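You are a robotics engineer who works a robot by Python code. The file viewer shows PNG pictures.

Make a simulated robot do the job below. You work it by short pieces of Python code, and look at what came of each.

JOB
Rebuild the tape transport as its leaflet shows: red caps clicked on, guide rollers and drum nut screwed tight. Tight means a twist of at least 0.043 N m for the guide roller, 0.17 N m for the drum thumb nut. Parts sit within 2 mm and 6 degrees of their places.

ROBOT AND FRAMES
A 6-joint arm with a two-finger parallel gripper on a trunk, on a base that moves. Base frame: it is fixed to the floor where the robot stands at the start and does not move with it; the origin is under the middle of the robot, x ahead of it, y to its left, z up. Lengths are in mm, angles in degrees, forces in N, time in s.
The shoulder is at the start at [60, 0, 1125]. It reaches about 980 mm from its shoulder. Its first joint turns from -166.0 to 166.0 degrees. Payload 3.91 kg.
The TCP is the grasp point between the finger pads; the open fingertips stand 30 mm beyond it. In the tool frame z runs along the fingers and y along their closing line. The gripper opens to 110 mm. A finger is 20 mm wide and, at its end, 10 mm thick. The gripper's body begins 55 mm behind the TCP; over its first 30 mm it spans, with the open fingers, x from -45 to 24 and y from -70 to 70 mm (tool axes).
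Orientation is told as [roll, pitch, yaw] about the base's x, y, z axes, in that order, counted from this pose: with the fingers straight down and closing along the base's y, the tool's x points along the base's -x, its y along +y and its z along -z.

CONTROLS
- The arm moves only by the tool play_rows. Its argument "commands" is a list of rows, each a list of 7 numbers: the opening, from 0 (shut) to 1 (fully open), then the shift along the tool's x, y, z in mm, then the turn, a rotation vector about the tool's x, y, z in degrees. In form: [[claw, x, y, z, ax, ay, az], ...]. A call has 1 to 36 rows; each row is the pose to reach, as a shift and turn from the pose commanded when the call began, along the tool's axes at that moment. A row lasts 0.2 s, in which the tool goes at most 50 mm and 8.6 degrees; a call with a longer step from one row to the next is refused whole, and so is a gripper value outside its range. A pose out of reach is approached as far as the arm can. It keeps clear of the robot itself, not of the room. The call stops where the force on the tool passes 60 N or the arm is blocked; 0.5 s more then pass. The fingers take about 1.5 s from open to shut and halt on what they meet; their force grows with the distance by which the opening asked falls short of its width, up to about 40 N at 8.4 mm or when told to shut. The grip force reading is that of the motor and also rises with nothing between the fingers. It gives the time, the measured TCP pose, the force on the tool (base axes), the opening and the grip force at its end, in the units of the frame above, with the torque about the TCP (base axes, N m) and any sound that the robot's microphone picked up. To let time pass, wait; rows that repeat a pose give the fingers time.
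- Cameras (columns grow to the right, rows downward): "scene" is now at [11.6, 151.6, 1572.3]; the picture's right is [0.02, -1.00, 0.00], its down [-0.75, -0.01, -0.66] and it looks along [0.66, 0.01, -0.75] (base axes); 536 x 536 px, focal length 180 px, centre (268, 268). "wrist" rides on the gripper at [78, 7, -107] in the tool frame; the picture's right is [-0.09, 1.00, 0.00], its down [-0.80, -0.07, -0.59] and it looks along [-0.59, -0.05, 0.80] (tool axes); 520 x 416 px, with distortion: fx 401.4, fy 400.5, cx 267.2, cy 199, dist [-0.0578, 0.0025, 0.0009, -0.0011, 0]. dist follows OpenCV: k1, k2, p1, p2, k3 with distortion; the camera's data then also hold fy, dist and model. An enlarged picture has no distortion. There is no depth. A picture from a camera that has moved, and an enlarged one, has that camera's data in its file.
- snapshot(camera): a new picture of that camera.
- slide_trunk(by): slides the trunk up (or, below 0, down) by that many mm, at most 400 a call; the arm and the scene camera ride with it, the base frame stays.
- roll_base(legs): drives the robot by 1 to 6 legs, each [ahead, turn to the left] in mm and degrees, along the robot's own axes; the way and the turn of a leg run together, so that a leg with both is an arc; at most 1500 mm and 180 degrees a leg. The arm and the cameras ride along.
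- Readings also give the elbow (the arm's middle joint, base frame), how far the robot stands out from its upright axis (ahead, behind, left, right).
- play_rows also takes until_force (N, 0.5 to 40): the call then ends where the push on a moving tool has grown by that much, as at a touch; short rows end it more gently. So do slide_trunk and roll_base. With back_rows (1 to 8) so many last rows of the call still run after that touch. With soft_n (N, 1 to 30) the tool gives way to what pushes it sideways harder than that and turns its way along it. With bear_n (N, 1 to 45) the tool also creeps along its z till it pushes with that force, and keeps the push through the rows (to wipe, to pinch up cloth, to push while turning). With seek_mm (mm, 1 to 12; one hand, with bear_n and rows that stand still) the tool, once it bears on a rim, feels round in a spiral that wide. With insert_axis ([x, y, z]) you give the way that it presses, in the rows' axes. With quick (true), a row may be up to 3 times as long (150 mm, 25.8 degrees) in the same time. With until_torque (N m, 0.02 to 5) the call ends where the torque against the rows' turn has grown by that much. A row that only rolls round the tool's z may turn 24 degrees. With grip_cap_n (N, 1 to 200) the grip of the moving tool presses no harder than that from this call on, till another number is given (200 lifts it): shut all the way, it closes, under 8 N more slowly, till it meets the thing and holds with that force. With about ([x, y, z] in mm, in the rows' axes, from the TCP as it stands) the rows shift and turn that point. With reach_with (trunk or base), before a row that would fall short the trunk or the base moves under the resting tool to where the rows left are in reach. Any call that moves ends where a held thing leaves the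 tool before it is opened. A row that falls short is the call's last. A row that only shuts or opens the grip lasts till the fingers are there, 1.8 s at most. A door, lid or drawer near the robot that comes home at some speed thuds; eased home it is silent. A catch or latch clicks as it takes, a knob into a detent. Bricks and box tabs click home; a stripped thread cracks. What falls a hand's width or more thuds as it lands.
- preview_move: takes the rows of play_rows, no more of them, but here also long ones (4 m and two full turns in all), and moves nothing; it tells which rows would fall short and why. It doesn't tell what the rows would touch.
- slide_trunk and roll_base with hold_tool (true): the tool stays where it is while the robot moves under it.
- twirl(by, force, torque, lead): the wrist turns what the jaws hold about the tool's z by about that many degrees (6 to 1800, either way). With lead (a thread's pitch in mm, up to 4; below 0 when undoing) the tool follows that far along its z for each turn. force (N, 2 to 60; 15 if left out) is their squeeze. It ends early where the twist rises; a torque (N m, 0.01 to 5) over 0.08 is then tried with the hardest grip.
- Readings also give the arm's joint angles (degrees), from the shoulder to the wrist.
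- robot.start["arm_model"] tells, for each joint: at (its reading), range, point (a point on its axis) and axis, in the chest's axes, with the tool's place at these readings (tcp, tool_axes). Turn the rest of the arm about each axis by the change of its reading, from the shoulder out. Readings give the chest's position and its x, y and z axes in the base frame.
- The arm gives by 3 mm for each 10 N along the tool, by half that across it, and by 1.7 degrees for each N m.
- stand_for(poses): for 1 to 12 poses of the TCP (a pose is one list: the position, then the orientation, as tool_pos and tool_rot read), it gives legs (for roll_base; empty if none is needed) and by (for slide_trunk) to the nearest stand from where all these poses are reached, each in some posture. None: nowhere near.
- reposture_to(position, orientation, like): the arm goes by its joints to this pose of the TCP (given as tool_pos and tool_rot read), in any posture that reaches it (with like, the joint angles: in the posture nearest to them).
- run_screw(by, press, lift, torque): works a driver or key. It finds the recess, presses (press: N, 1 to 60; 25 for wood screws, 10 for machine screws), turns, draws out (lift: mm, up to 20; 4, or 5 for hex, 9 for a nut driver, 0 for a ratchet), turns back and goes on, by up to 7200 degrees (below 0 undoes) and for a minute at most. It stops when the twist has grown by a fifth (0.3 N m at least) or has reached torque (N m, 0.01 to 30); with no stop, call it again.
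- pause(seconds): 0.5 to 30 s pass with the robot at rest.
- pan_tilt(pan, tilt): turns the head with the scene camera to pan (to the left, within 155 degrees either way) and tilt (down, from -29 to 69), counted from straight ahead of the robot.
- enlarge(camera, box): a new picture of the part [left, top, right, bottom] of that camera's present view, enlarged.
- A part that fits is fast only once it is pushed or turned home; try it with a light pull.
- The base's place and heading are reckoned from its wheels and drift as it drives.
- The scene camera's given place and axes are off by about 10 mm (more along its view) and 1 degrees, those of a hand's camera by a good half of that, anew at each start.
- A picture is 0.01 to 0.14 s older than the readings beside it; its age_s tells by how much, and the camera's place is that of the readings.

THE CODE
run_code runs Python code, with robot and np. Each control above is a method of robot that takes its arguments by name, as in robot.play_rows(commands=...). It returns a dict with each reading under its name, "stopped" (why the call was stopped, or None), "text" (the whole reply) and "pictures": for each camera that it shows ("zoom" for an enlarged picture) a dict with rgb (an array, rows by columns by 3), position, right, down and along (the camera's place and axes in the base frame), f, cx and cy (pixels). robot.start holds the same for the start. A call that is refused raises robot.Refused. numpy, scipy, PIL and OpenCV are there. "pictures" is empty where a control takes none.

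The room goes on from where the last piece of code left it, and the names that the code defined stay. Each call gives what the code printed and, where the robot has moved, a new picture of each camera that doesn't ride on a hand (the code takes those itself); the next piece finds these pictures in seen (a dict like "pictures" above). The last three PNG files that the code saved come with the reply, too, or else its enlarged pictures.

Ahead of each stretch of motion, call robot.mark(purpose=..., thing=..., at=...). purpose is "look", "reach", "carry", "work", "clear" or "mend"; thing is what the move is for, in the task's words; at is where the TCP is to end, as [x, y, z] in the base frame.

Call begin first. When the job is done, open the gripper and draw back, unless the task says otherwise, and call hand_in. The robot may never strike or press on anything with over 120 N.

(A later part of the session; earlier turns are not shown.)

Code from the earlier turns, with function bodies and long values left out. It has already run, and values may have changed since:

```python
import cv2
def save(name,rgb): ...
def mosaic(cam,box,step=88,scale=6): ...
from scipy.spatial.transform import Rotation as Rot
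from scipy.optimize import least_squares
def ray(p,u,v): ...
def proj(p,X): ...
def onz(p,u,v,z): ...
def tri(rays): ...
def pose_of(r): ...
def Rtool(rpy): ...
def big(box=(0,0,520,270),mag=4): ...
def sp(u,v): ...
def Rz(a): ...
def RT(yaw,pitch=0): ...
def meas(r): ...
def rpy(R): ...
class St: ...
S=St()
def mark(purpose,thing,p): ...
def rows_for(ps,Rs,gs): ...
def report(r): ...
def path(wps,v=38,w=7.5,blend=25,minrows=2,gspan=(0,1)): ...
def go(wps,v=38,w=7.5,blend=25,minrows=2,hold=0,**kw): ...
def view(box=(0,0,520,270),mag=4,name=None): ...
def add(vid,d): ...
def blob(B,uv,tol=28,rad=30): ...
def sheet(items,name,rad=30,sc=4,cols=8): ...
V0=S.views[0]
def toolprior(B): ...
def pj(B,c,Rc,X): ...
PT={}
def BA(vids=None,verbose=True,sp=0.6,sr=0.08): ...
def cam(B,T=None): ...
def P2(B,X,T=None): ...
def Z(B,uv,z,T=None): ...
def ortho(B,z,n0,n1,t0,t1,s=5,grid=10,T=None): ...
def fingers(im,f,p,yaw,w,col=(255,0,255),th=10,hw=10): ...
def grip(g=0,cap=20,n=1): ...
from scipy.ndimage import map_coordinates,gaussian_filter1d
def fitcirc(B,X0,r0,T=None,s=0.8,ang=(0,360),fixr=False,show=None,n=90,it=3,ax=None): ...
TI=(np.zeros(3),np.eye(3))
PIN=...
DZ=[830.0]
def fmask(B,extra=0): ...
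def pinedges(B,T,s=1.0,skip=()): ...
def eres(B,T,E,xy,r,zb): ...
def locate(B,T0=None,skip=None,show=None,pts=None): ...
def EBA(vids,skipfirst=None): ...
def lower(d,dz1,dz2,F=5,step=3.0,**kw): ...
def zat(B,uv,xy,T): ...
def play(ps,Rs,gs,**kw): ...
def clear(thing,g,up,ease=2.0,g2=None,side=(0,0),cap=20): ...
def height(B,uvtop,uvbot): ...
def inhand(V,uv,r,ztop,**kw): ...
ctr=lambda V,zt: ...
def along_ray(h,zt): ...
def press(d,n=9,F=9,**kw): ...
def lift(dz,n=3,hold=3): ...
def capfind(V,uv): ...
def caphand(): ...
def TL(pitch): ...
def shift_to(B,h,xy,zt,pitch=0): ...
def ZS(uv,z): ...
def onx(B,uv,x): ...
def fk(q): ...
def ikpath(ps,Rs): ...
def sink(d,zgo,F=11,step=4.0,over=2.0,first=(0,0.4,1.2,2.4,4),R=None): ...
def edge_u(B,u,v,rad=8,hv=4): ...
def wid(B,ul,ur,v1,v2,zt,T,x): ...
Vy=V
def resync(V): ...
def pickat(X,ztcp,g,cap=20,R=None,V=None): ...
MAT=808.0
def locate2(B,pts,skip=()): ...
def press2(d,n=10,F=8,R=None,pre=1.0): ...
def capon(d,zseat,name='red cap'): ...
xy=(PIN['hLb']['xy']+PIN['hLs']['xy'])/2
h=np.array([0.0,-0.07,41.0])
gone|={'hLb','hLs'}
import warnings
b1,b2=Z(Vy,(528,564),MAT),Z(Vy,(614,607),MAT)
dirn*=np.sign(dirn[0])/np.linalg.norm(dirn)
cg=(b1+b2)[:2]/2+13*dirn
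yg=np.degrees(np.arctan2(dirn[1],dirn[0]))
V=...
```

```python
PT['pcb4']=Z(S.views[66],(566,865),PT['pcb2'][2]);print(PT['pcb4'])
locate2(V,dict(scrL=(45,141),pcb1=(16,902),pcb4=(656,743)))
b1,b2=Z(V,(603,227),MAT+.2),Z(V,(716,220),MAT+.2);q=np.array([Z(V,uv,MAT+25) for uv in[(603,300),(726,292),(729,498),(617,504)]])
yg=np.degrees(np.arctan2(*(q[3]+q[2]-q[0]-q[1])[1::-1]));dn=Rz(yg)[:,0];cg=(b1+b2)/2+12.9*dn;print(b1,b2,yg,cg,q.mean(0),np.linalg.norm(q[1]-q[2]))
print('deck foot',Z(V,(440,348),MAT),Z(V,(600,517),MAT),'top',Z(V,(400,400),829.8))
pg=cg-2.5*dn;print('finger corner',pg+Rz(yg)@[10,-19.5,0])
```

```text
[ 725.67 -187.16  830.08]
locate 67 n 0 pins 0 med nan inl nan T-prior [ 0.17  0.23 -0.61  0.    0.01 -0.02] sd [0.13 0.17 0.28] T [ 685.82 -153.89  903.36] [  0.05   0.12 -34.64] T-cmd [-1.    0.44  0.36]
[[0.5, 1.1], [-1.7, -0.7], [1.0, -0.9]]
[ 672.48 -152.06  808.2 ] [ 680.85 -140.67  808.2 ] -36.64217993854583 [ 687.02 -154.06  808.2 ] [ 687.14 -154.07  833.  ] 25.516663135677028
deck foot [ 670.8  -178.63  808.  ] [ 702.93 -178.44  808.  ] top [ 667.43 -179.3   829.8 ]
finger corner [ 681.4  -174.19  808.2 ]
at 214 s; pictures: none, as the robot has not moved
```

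```python
pickat(pg,851.3,19.5,cap=22,R=Rot.from_euler('xyz',[-.1,0,0],degrees=True).as_matrix()@RT(yg-.2))
V=view((200,60,340,230),6,'g.png');Vg=V
print(toolprior(V)[0][2]-MAT,S.p[2]-MAT)
xy=(PIN['hRb']['xy']+PIN['hRs']['xy'])/2;Rp=RT(89.2);h=np.array([-2.5,-.07,43.2]);e=xy-(Rp@[h[0],h[1],0])[:2]+[1.1,0.8]
mark('carry','silver head',[*e,873])
go([([685,-156,905],None,0),([678,-250,942],RT(15),0),([664,-400,942],RT(85),0),([*e,928],Rp,0),([*e,888.5],None,0)],hold=1)
V=view((10,0,510,265),4,'v.png');V['held']=18
```

```text
t 214.9 meas [ 684.53 -153.41  851.2 ] [  0.    0.2 -36.8] cmd [ 686.01 -153.01  850.94] [ -0.08  -0.06 -36.84] F [ 0.64  0.34 -0.1 ] T [0.01 0.   0.06] w 19.2 gf 0.0
   > joints allow a turn about the tool's z of: [130.0, -210.0]
t 215.9 meas [ 683.11 -153.1   851.  ] [  0.    0.2 -36.8] cmd [ 686.01 -153.01  850.94] [ -0.08  -0.06 -36.84] F [-0.27 -0.08 -0.3 ] T [0.   0.01 0.03] w 13.6 gf 20.8
   > mean force: [-0.12, -0.05, -0.1]
   > joints allow a turn about the tool's z of: [130.0, -210.0]
43.537998371088634 42.94114675896208
t 220.7 meas [ 662.96 -425.86  887.7 ] [ 0.2  0.  89.2] cmd [ 663.08 -425.49  888.5 ] [ 0.   0.  89.2] F [-0.35  0.19  0.2 ] T [0.01 0.   0.  ] w 13.6 gf 21.2
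   > joints allow a turn about the tool's z of: [290.0, -50.0]
at 221 s; pictures: scene, g.png, v.png
```

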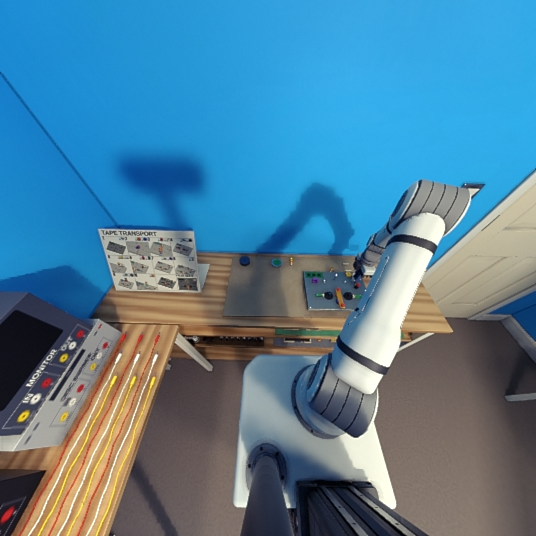

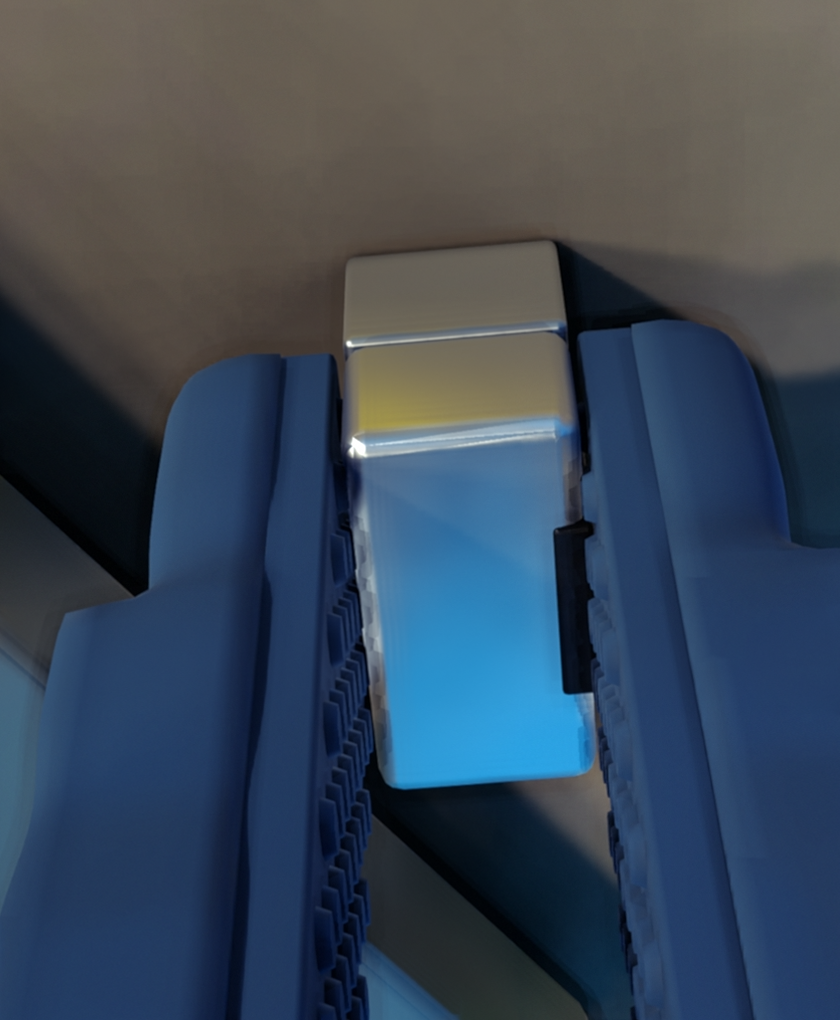

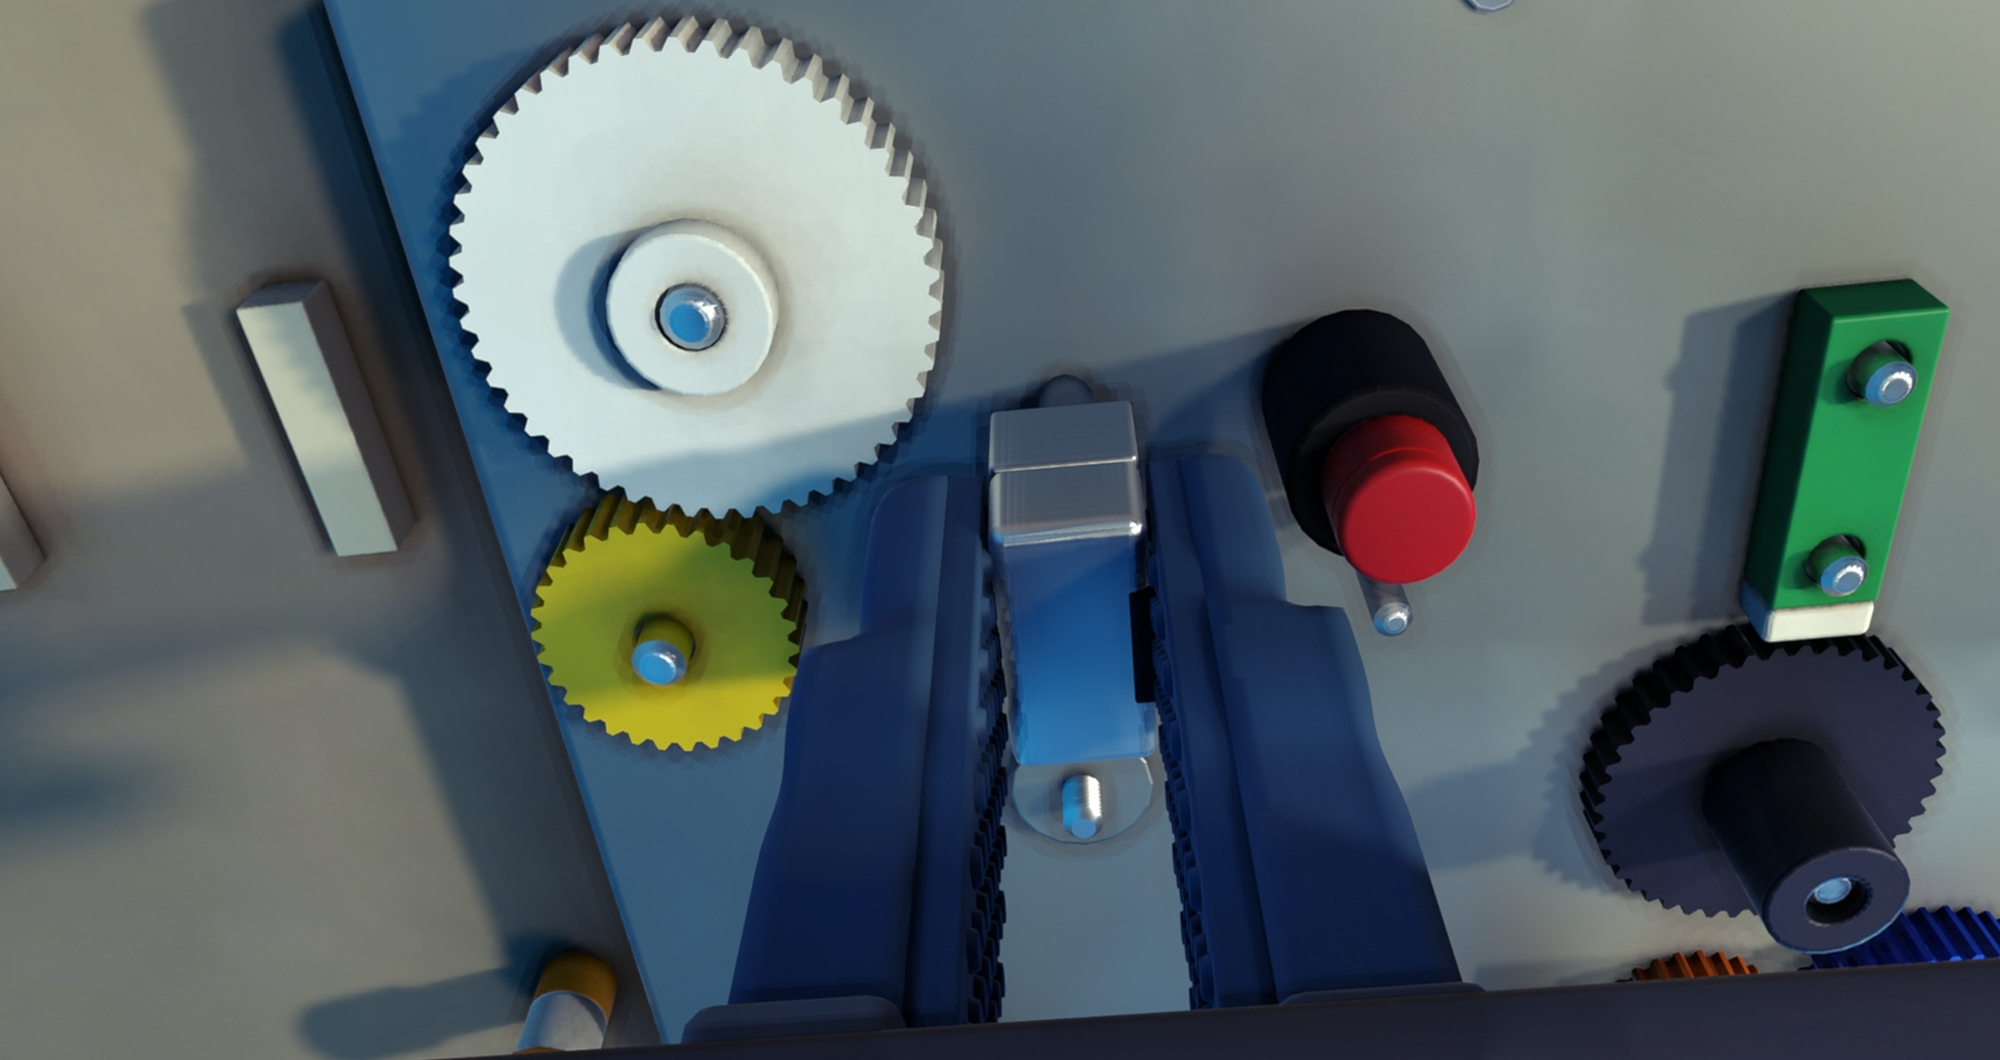

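```python
locate2(V,dict(white=(686,318),yel=(658,668),gR=(1084,829),capstan=(1394,622),bR2=(1896,385),bR1=(1850,577),reelR=(1832,890)),{'hRb','hRs','capstan'})
zm=43.3;nb=Z(Vg,(450,247),zm-.2,TI);print(nb,Z(Vg,(492,784),zm-25,TI),Z(V,(1061,406),zm-.2,TI))
h=np.array([nb[0]-12.9,nb[1],zm]);d=shift_to(V,h,xy,zm);print(h,d,fitcirc(V,[*PIN['hRb']['xy'],DZ[0]],2.96,ang=(225,315),fixr=True,s=.7),PIN['hRb']['xy'])
if np.linalg.norm(d)<2 and V['T'][0][2]-zm>842.3:
    press2(d,9,pre=0.5);gone|={'hRb','hRs'}
    V=view((10,0,510,265),4,'v.png')
```

```text
locate 69 n 0 pins 0 med nan inl nan T-prior [ 0.36 -0.04 -0.33 -0.02  0.   -0.04] sd [0.07 0.09 0.13] T [ 662.54 -425.92  887.06] [ 0.12  0.09 89.23] T-cmd [-0.55 -0.43 -1.44]
[[1.3, 1.7], [-2.3, -1.7], [-1.2, -0.9], [0.6, 0.1], [0.2, 0.9], [-0.8, 1.2], [1.7, -1.8]]
[10.39 -0.11 43.1 ] [-15.77   0.11  18.3 ] [10.24 -0.03 43.1 ]
[-2.51 -0.11 43.3 ] [-0.5  -0.32] (array([ 662.13, -430.65,  829.81]), 2.96, 0.0288118408651179, 1.0) [ 662.01 -430.81]
t 221.5 meas [ 662.44 -425.35  887.6 ] [ 0.2  0.  89.2] cmd [ 662.58 -425.81  888.  ] [ 0.   0.  89.2] F [0.78 0.83 0.2 ] T [ 0.02 -0.01  0.01] w 13.6 gf 20.5
   > joints allow a turn about the tool's z of: [290.0, -50.0]
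t 223.5 meas [ 661.63 -425.6   872.5 ] [ 0.   0.  89.3] cmd [ 662.58 -425.81  872.5 ] [ 0.   0.  89.2] F [1.33 1.22 6.5 ] T [ 0.01 -0.   -0.04] w 13.6 gf 20.9
   > mean force: [-0.06, 0.44, 2.88]
   > joints allow a turn about the tool's z of: [290.0, -50.0]
at 224 s; pictures: scene, v.png
```

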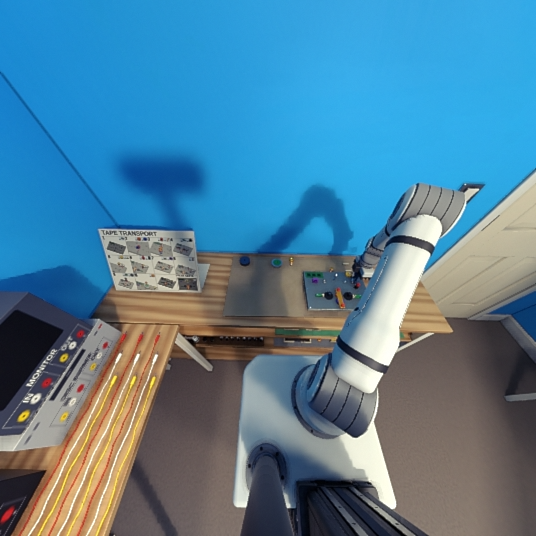

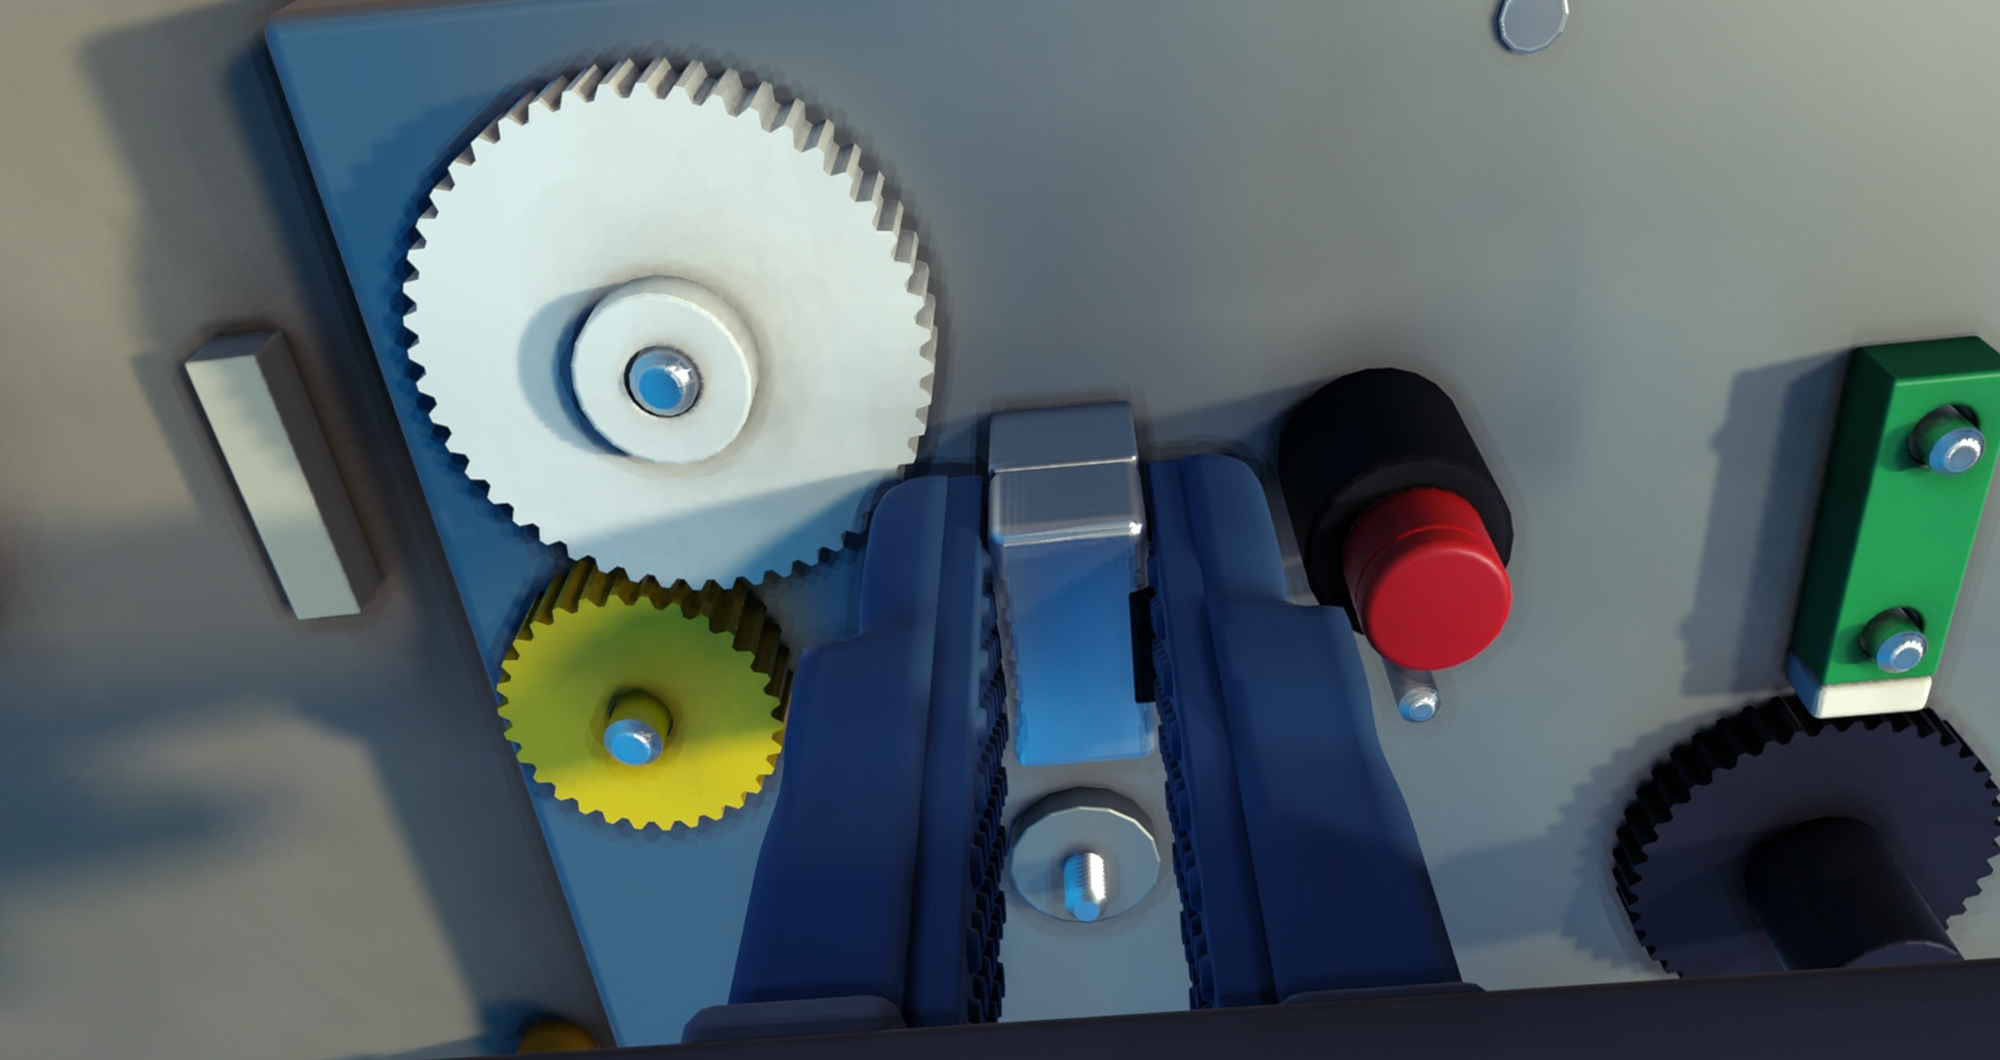

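```python
locate2(V,dict(white=(658,385),yel=(631,746),gR=(1087,912),capstan=(1421,707),bR2=(1962,453),bR1=(1907,654)),{'capstan'});print('bottom',V['T'][0][2]-43.3)
gone.add('capstan')
q=np.array([Z(S.views[48],uv,838.3) for uv in[(1654,647),(1659,623),(1677,600),(1704,587),(1733,586),(1759,597),(1773,616),(1772,641),(1757,665),(1731,681),(1702,686),(1674,674)]]);cq=q.mean(0);an=np.degrees(np.arctan2(*(q-cq)[:,1::-1].T));print(cq,np.linalg.norm(q-cq,axis=1),an%30)
ph=np.degrees(np.angle(np.exp(1j*np.radians(an*12)).sum()))/12;yg=(ph+15+10)%30-10;print(ph,yg)
clear('silver head',19.5,45,ease=2.2)
mark('reach','guide roller',[*cq[:2],858])
go([([725,-375,932],RT(40),24),([*cq[:2],908],RT(yg),24)],hold=1)
V=view((110,0,430,265),4,'v.png');Vh=V
```

```text
locate 70 n 0 pins 0 med nan inl nan T-prior [ 0.71 -0.1   0.13 -0.02  0.03 -0.1 ] sd [0.06 0.09 0.12] T [ 662.29 -426.32  872.47] [ 0.    0.12 89.23] T-cmd [-0.29 -0.51 -0.03]
[[1.3, -0.3], [-1.5, -0.3], [-1.4, -2.0], [0.8, 1.2], [0.4, 0.7], [-0.3, 0.2]]
bottom 829.174382286208
[ 747.33 -332.09  838.3 ] [7.61 7.76 7.87 7.5  6.9  6.62 6.93 7.38 7.87 7.93 7.76 7.07] [ 8.89 12.46 15.86 20.36 22.29 18.36 16.84 16.68 18.98 22.61 26.01 21.51]
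-11.242232284701993 3.757767715298007
t 225.3 meas [ 661.47 -426.31  915.5 ] [ 0.   0.  89.3] cmd [ 662.58 -425.81  919.7 ] [ 0.   0.  89.2] F [0.27 0.08 0.  ] T [-0.    0.04  0.  ] w 19.7 gf 0.0
   > joints allow a turn about the tool's z of: [290.0, -50.0]
t 228.6 meas [ 746.74 -331.16  908.1 ] [-0.1  0.   4.1] cmd [ 747.33 -332.09  908.  ] [0.   0.   3.76] F [ 0.53 -0.28 -0.1 ] T [-0.01  0.    0.01] w 23.5 gf 0.0
   > joints allow a turn about the tool's z of: [190.0, -150.0]
at 229 s; pictures: scene, v.png
```

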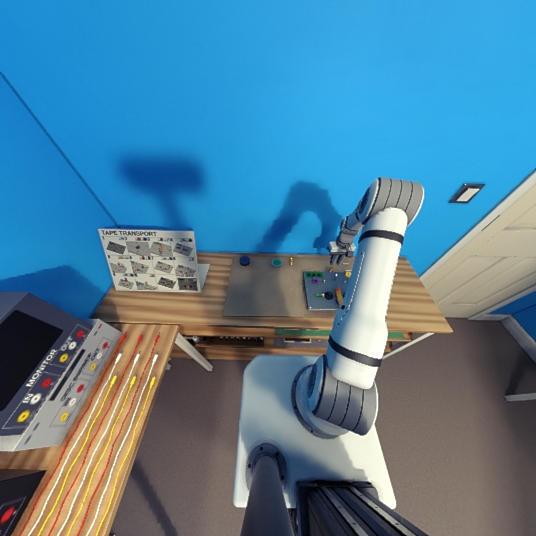

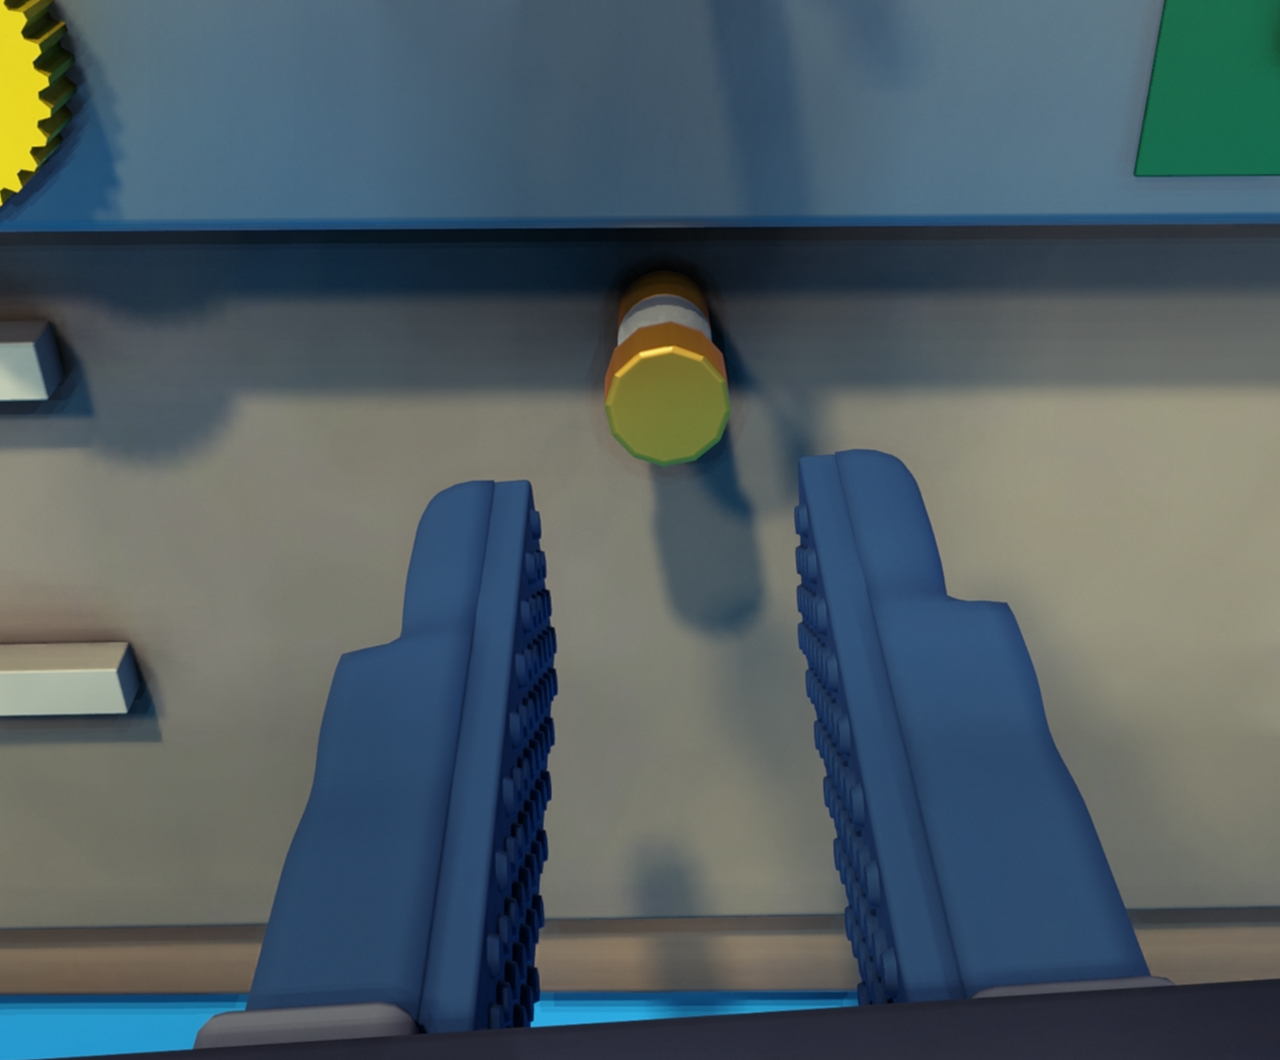

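```python
locate2(V,dict(pcb2=(1135,176),w1c=(49,400),w1d=(37,342),w2c=(129,714),w2d=(120,672)))
def poly12(B,X0,r,T=None,ang=(0,360)):
    X=np.array(X0,float);im=np.sqrt(B['rgb'].astype(np.float32)+4);a=np.radians(np.linspace(ang[0],ang[1],180,endpoint=False));D=np.stack([np.cos(a),np.sin(a),0*a],1)
    X=fitcirc(B,X,r,T,ang=ang,s=.8)[0];dr=np.arange(-.7,.7,.02);uv=P2(B,(X+D[:,None]*(r+dr)[None,:,None]).reshape(-1,3),T)
    pr=np.stack([map_coordinates(im[...,c],[uv[:,1],uv[:,0]],order=1) for c in range(3)],1).reshape(len(a),len(dr),3)
    j=np.linalg.norm(gaussian_filter1d(pr,3,axis=1,order=1),axis=2)[:,8:-8].argmax(1);E=X[:2]+D[:,:2]*(r+dr[8:-8][j])[:,None]
    def f(x):
        e=E-x[:2];th=(np.degrees(np.arctan2(e[:,1],e[:,0]))-x[3]+15)%30-15;return np.linalg.norm(e,axis=1)*np.cos(np.radians(th))-x[2]
    s=min((least_squares(f,[X[0],X[1],r,p0],loss='cauchy',f_scale=.04) for p0 in(0,8,15,22)),key=lambda s:s.cost)
    return s.x,np.median(np.abs(s.fun))
o=poly12(V,Z(V,(667.5,405),MAT+29.7),7.4,ang=(-110,110));print(o)
print('base',fitcirc(V,[*o[0][:2],MAT+.2],6.5,ang=(130,230),s=1.2),'head bottom',zat(V,(669,322),Z(V,(671,346),MAT+29.7)[:2],V['T'])[2]-MAT,Z(V,(671,346),MAT+29.7))
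B=S.views[42];save('v.png',np.hstack([cv2.resize(B['rgb'][560:720,300:480],None,fx=5,fy=5,interpolation=cv2.INTER_CUBIC),cv2.resize(S.views[43]['rgb'][900:1060,340:520],None,fx=5,fy=5,interpolation=cv2.INTER_CUBIC)]))
for nm,xy_,rr,z0,z1 in[('gR',PT['gR'][:2],2.4,834.5,840.3),('drum',PT['drum'][:2],2.9,866,871)]:
    zz=np.arange(z0,z1,.02);c,_=cam(B);dn=(c[:2]-xy_)/np.linalg.norm(c[:2]-xy_);uv=P2(B,np.c_[np.tile(xy_+dn*rr,(len(zz),1)),zz]);pr=map_coordinates(B['rgb'].mean(2),[uv[:,1],uv[:,0]],order=1);pr-=gaussian_filter1d(pr,30)
    ps_=np.arange(.5,1.6,.01);print(nm,ps_[np.argmax([abs((pr*np.exp(2j*np.pi*zz/p_)).sum()) for p_ in ps_])])
```

```text
locate 71 n 0 pins 0 med nan inl nan T-prior [-0.75 -0.88  1.21  0.    0.04 -0.07] sd [0.14 0.13 0.21] T [ 745.53 -332.47  909.31] [-0.14  0.12  4.06] T-cmd [-1.8  -0.38  1.31]
[[1.5, 1.0], [1.6, 0.2], [-2.7, 1.6], [-0.1, -1.8], [-0.9, -1.4]]
(array([ 747.82, -332.14,    7.28,   10.93]), np.float64(0.023431106317686634))
base (array([ 747.47, -332.15,  808.2 ]), np.float64(5.906378193288457), 0.019526385755361364, 1.0) head bottom 22.135262884305348 [ 740.28 -331.72  837.7 ]
gR 0.8100000000000003
drum 1.0000000000000004
at 229 s; pictures: v.png
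```

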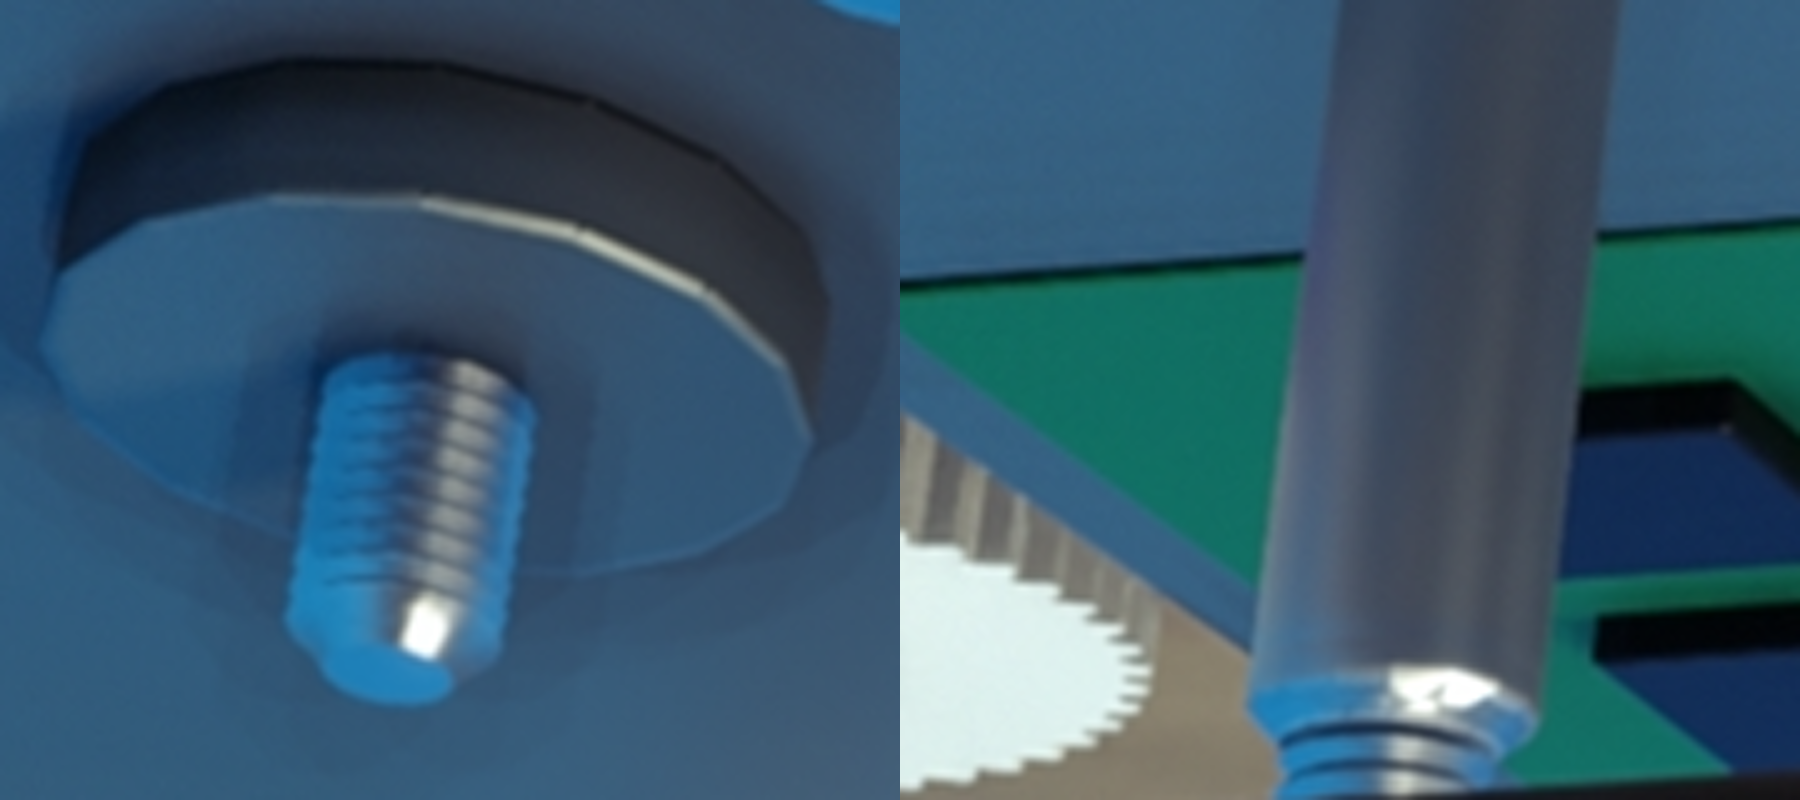

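```python
pickat([747.6,-332.15],858.8,22,cap=16,R=Rot.from_euler('xyz',[-.0,-.1,0],degrees=True).as_matrix()@RT(10.6))
V=view((210,70,330,210),6);Vg=V
zm=toolprior(V)[0][2]-MAT;sh=V['rgb'].copy()
def guidehand(V,zm,sh=None):
    a=poly12(V,[0,0,zm-29.7],7.4,TI,ang=(120,240));b=fitcirc(V,[a[0][0],a[0][1],zm-.2],5.92,TI,ang=(-60,60),s=1.0,fixr=True,show=sh);print(zm,a,b);return a[0],b[0]
a,b=guidehand(V,zm,sh);print(S.p[2]-MAT);save('g.png',sh)
h=np.array([b[0],b[1],zm]);xy=PT['gR'][:2];Rp=RT(89.4);e=xy-(Rp@[h[0],h[1],0])[:2]+[0.9,0.6]
mark('carry','guide roller',[*e,891])
go([([746,-334,905],None,0),([715,-372,935],RT(45),0),([*e,930],Rp,0),([*e,897],None,0)],hold=1)
V=view((10,0,510,265),4,'v.png');V['held']=10
```

```text
t 230.2 meas [ 748.5  -332.32  857.7 ] [ 0.   0.  10.9] cmd [ 749.4  -331.77  857.49] [-0.02 -0.1  10.6 ] F [-0.09  0.05  0.2 ] T [-0.02  0.03  0.03] w 21.6 gf 0.0
   > joints allow a turn about the tool's z of: [200.0, -140.0]
t 231.2 meas [ 748.05 -332.31  857.7 ] [ 0.   0.  10.9] cmd [ 749.4  -331.77  857.49] [-0.02 -0.1  10.6 ] F [-1.03 -0.02  0.3 ] T [-0.    0.01 -0.02] w 13.8 gf 13.6
   > mean force: [0.01, 0.15, 0.07]
   > joints allow a turn about the tool's z of: [200.0, -140.0]
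50.110906806387675 (array([ 0.5 , -0.1 ,  7.22,  0.57]), np.float64(0.00833605583735375)) (array([ 0.87,  0.33, 49.91]), 5.92, 0.019809669115226303, 1.0)
49.48527372521744
t 234.6 meas [ 664.47 -379.51  897.2 ] [-0.2  0.1 89.6] cmd [ 665.9  -379.28  897.  ] [ 0.   0.  89.4] F [ 0.38 -0.77 -0.1 ] T [ 0.   -0.01  0.  ] w 13.8 gf 12.8
   > joints allow a turn about the tool's z of: [280.0, -50.0]
at 235 s; pictures: scene, g.png, v.png
```

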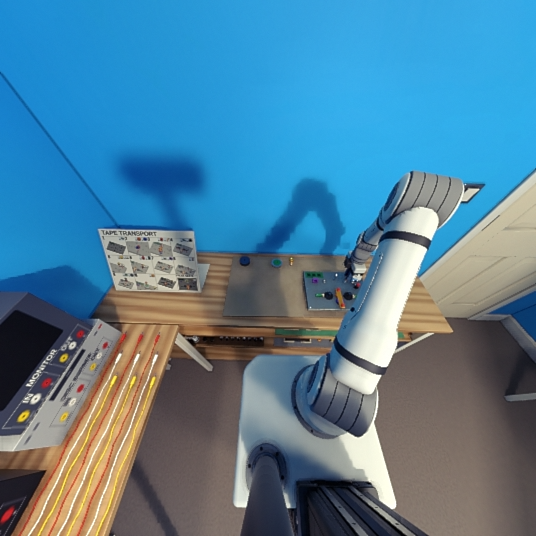

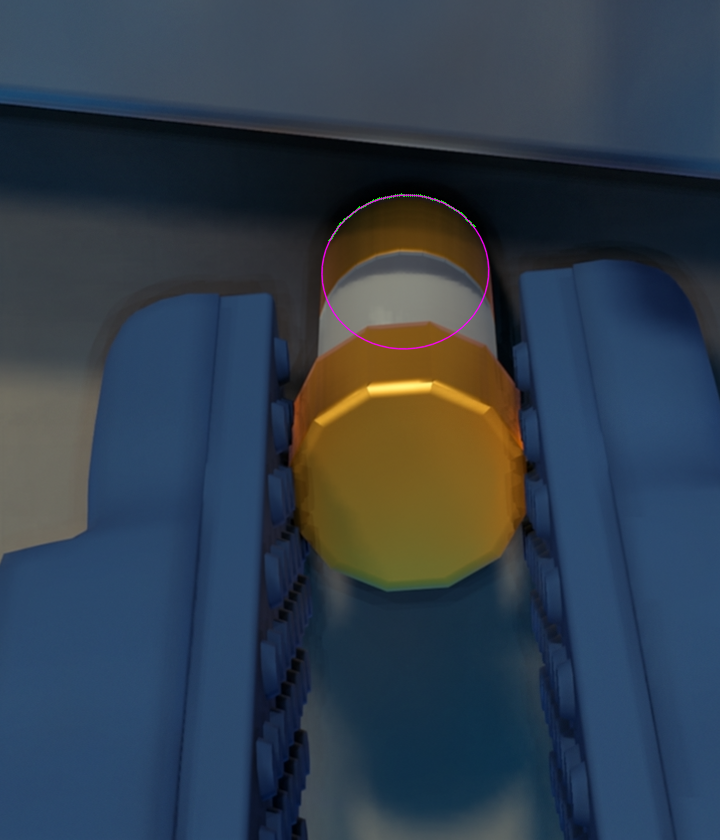

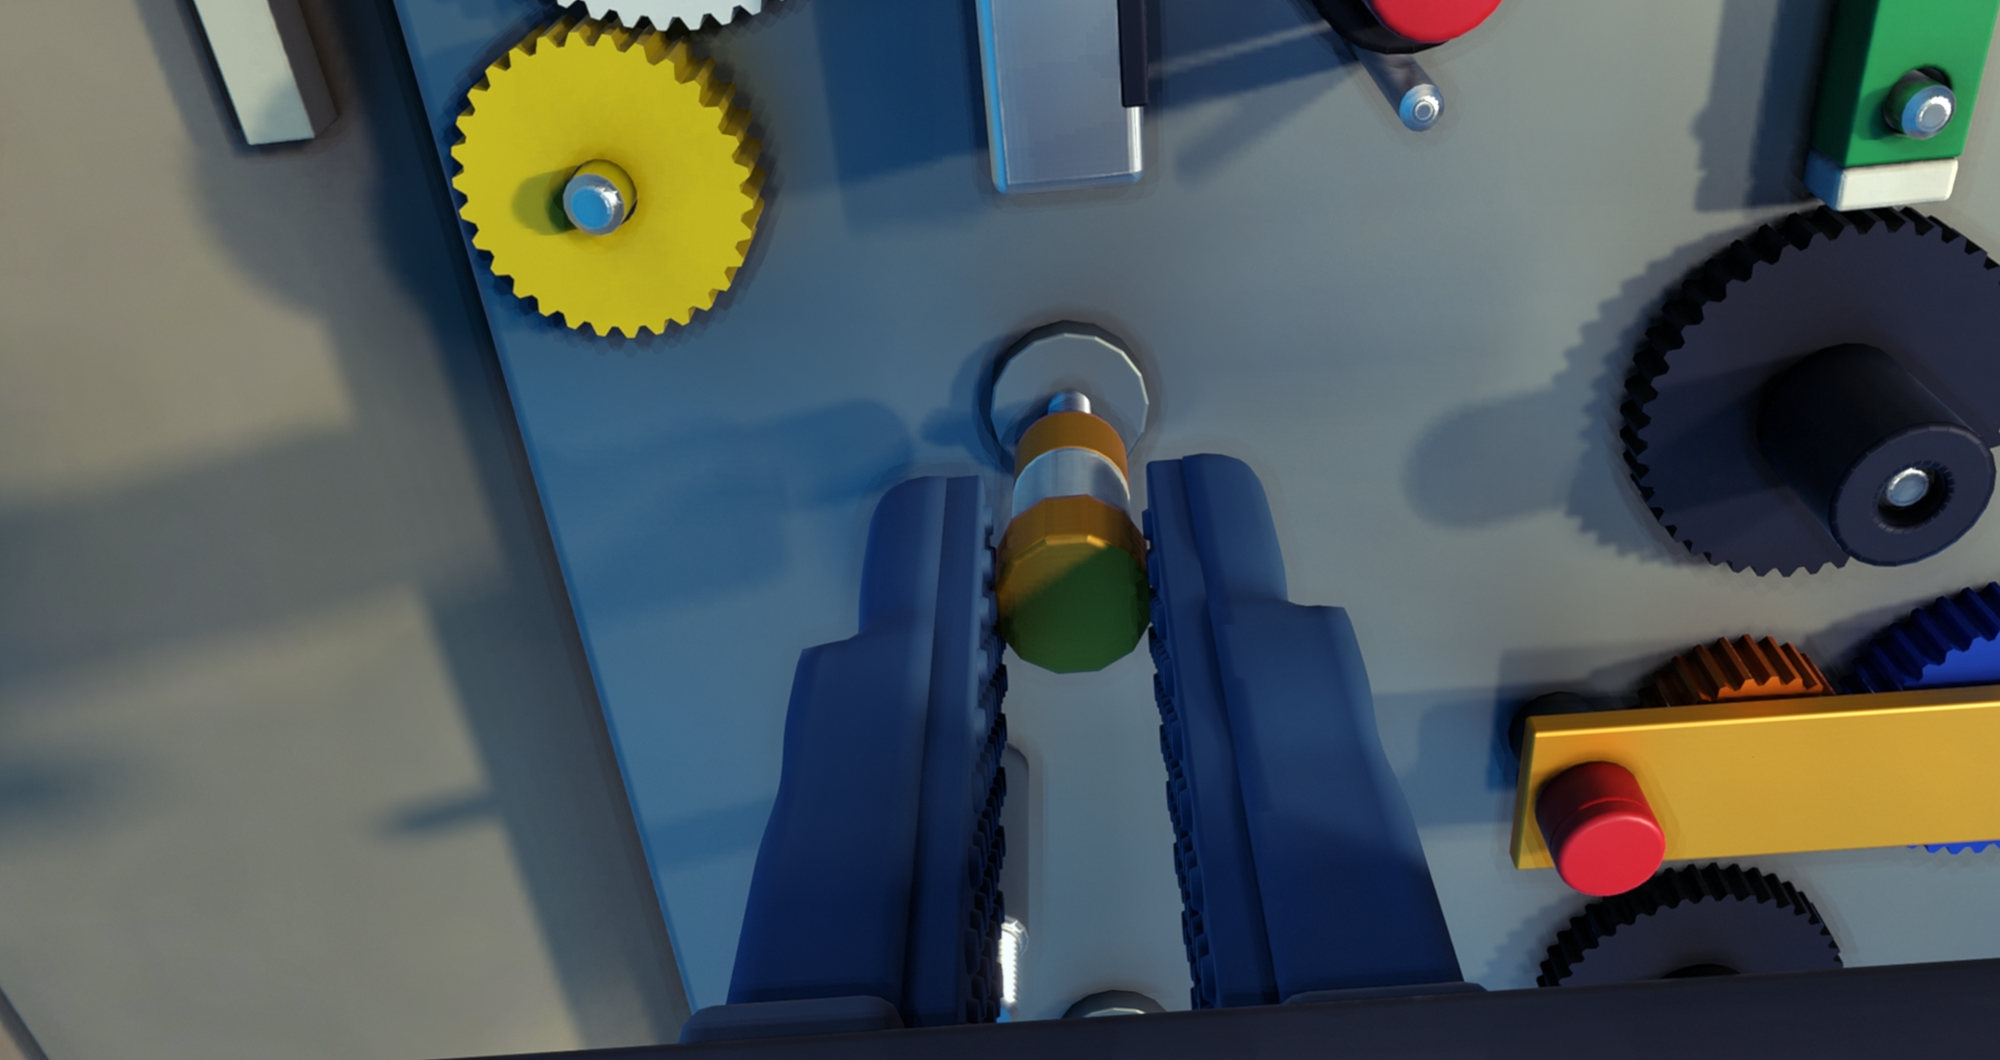

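```python
locate2(V,dict(yel=(591,207),capstan=(1424,108),bR1=(1933,112),reelR=(1907,487)))
a,b=guidehand(V,50.5)
print(fitcirc(V,[*xy,DZ[0]],10,ang=(200,340),s=.8),xy)
print(shift_to(V,b,xy,50.5),V['T'][0][2]-50.5)
```

```text
locate 73 n 8 pins 1 med 0.014 inl 1.0 T-prior [ 0.05  0.31 -0.38 -0.    0.   -0.01] sd [0.07 0.08 0.16] T [ 664.93 -379.96  897.7 ] [-0.22  0.12 89.66] T-cmd [-0.97 -0.69  0.7 ]
[[-0.1, -0.8], [-0.4, 0.9], [-0.2, 0.6], [0.6, -1.0]]
50.5 (array([ 0.34, -0.13,  7.21, 30.36]), np.float64(0.006354462269970718)) (array([ 0.67,  0.17, 50.3 ]), 5.92, 0.06003326897738859, 0.6666666666666666)
(array([ 663.95, -379.05,  829.81]), np.float64(10.635422779665271), 0.1492823189569661, 0.45555555555555555) [ 664.66 -380.74]
[-0.3  -0.01] 847.1989726311137
at 235 s; pictures: none, as the robot has not moved
```

```python
press2((-0.3,-0.05),6,F=4,pre=2.5)
V=view((10,0,510,265),4);V['held']=10;save('v.png',V['rgb'][:800,450:2000])
a,b=guidehand(V,50.5)
```

```text
t 235.1 meas [ 663.24 -378.62  896.1 ] [-0.2  0.1 89.6] cmd [ 665.6  -379.33  894.5 ] [ 0.   0.  89.4] F [-0.04  0.14  0.  ] T [ 0.    0.01 -0.01] w 13.8 gf 13.4
   > joints allow a turn about the tool's z of: [280.0, -50.0]
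t 236.6 meas [ 663.93 -379.67  886.3 ] [-0.2  0.  89.5] cmd [ 665.6  -379.33  886.3 ] [ 0.   0.  89.4] F [-1.   1.1 -0.8] T [ 0.05 -0.03  0.02] w 13.9 gf 13.3
   > mean force: [-0.18, -0.21, -0.19]
   > joints allow a turn about the tool's z of: [280.0, -50.0]
50.5 (array([ 0.37, -0.13,  7.24, 30.5 ]), np.float64(0.006878318730590305)) (array([ 0.51,  0.06, 50.3 ]), 5.92, 0.08961102914195695, 0.6)
at 237 s; pictures: scene, v.png
```

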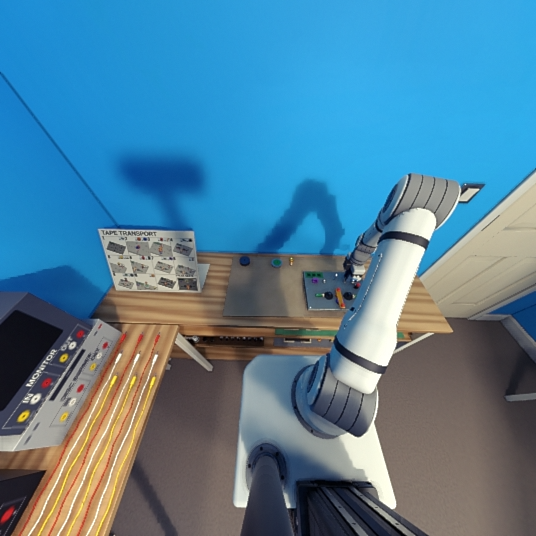

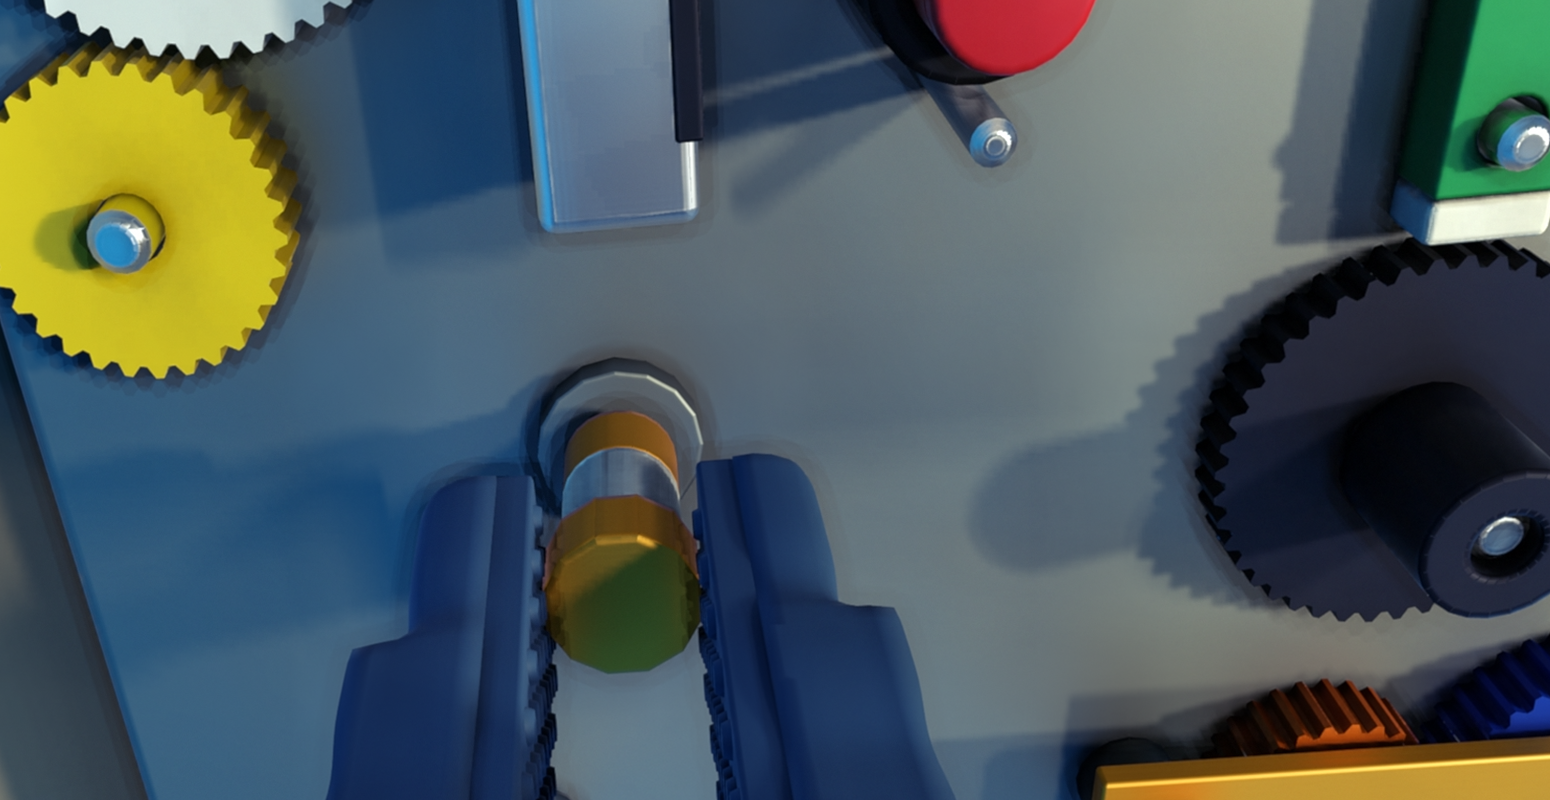

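```python
locate2(V,dict(yel=(564,246),capstan=(1446,145),bR1=(1980,146),reelR=(1950,536)));print('bottom',V['T'][0][2]-50.5-DZ[0])
def turn(deg,step=20,pre=0,post=0,**kw):
    n=int(np.ceil(abs(deg)/step));an=[0]*pre+list(np.linspace(0,deg,n+1)[1:])+[deg]*post
    Rs=[S.R@Rz(a) for a in an];rows=[[S.g/110,0,0,0,0,0,float(a)] for a in an]
    r=robot.play_rows(commands=rows,**kw);S.r=r;mp,mR=meas(r)
    if r['stopped']: S.R=S.R@Rz(Rot.from_matrix(S.R.T@mR).as_rotvec(degrees=True)[2])
    else: S.R=Rs[-1]
    if 'bear_n' in kw: S.p[2]=mp[2]
    report(r);return r
mark('work','guide roller',[*xy,884])
press((0,0),4,F=4)
```

```text
locate 74 n 0 pins 0 med nan inl nan T-prior [ 1.14 -0.19  0.88 -0.    0.03 -0.01] sd [0.08 0.08 0.16] T [ 664.68 -380.29  887.26] [-0.2   0.05 89.62] T-cmd [-0.93 -0.96  0.96]
[[0.0, -1.1], [-1.2, 1.0], [0.2, -0.4], [0.8, 0.5]]
bottom 6.9544861193023735
t 237.6 meas [ 663.93 -379.67  886.3 ] [-0.2  0.  89.5] cmd [ 665.6  -379.33  886.3 ] [ 0.   0.  89.4] F [-0.92  0.83  5.5 ] T [0.02 0.04 0.  ] w 13.8 gf 13.1
   > mean force: [-0.56, -0.44, 3.47]
   > joints allow a turn about the tool's z of: [280.0, -50.0]
at 238 s; pictures: scene
```

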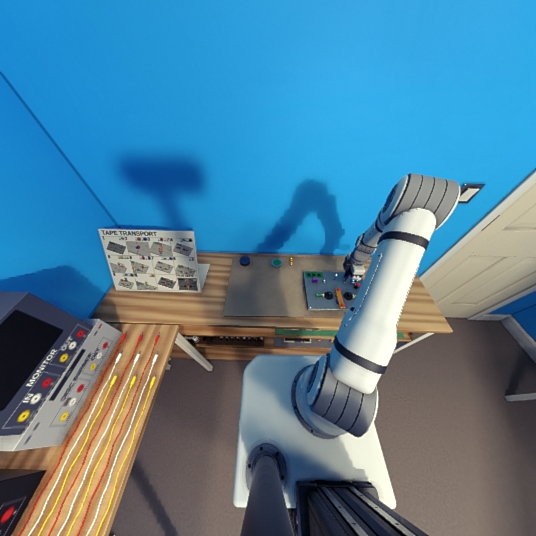

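```python
r=turn(270,step=18,bear_n=3,until_torque=0.06)
V=view((10,0,510,265),4,'v.png');V['held']=10
```

```text
t 241.1 meas [ 662.76 -381.65  886.4 ] [  0.1   0.1 179.6] cmd [ 665.6  -379.33  886.4 ] [  0.    0.  179.4] F [-2.82 -1.89  0.6 ] T [-0.07  0.07  0.01] w 13.9 gf 13.4
   > joints allow a turn about the tool's z of: [10.0, -320.0]
at 241 s; pictures: scene, v.png
```

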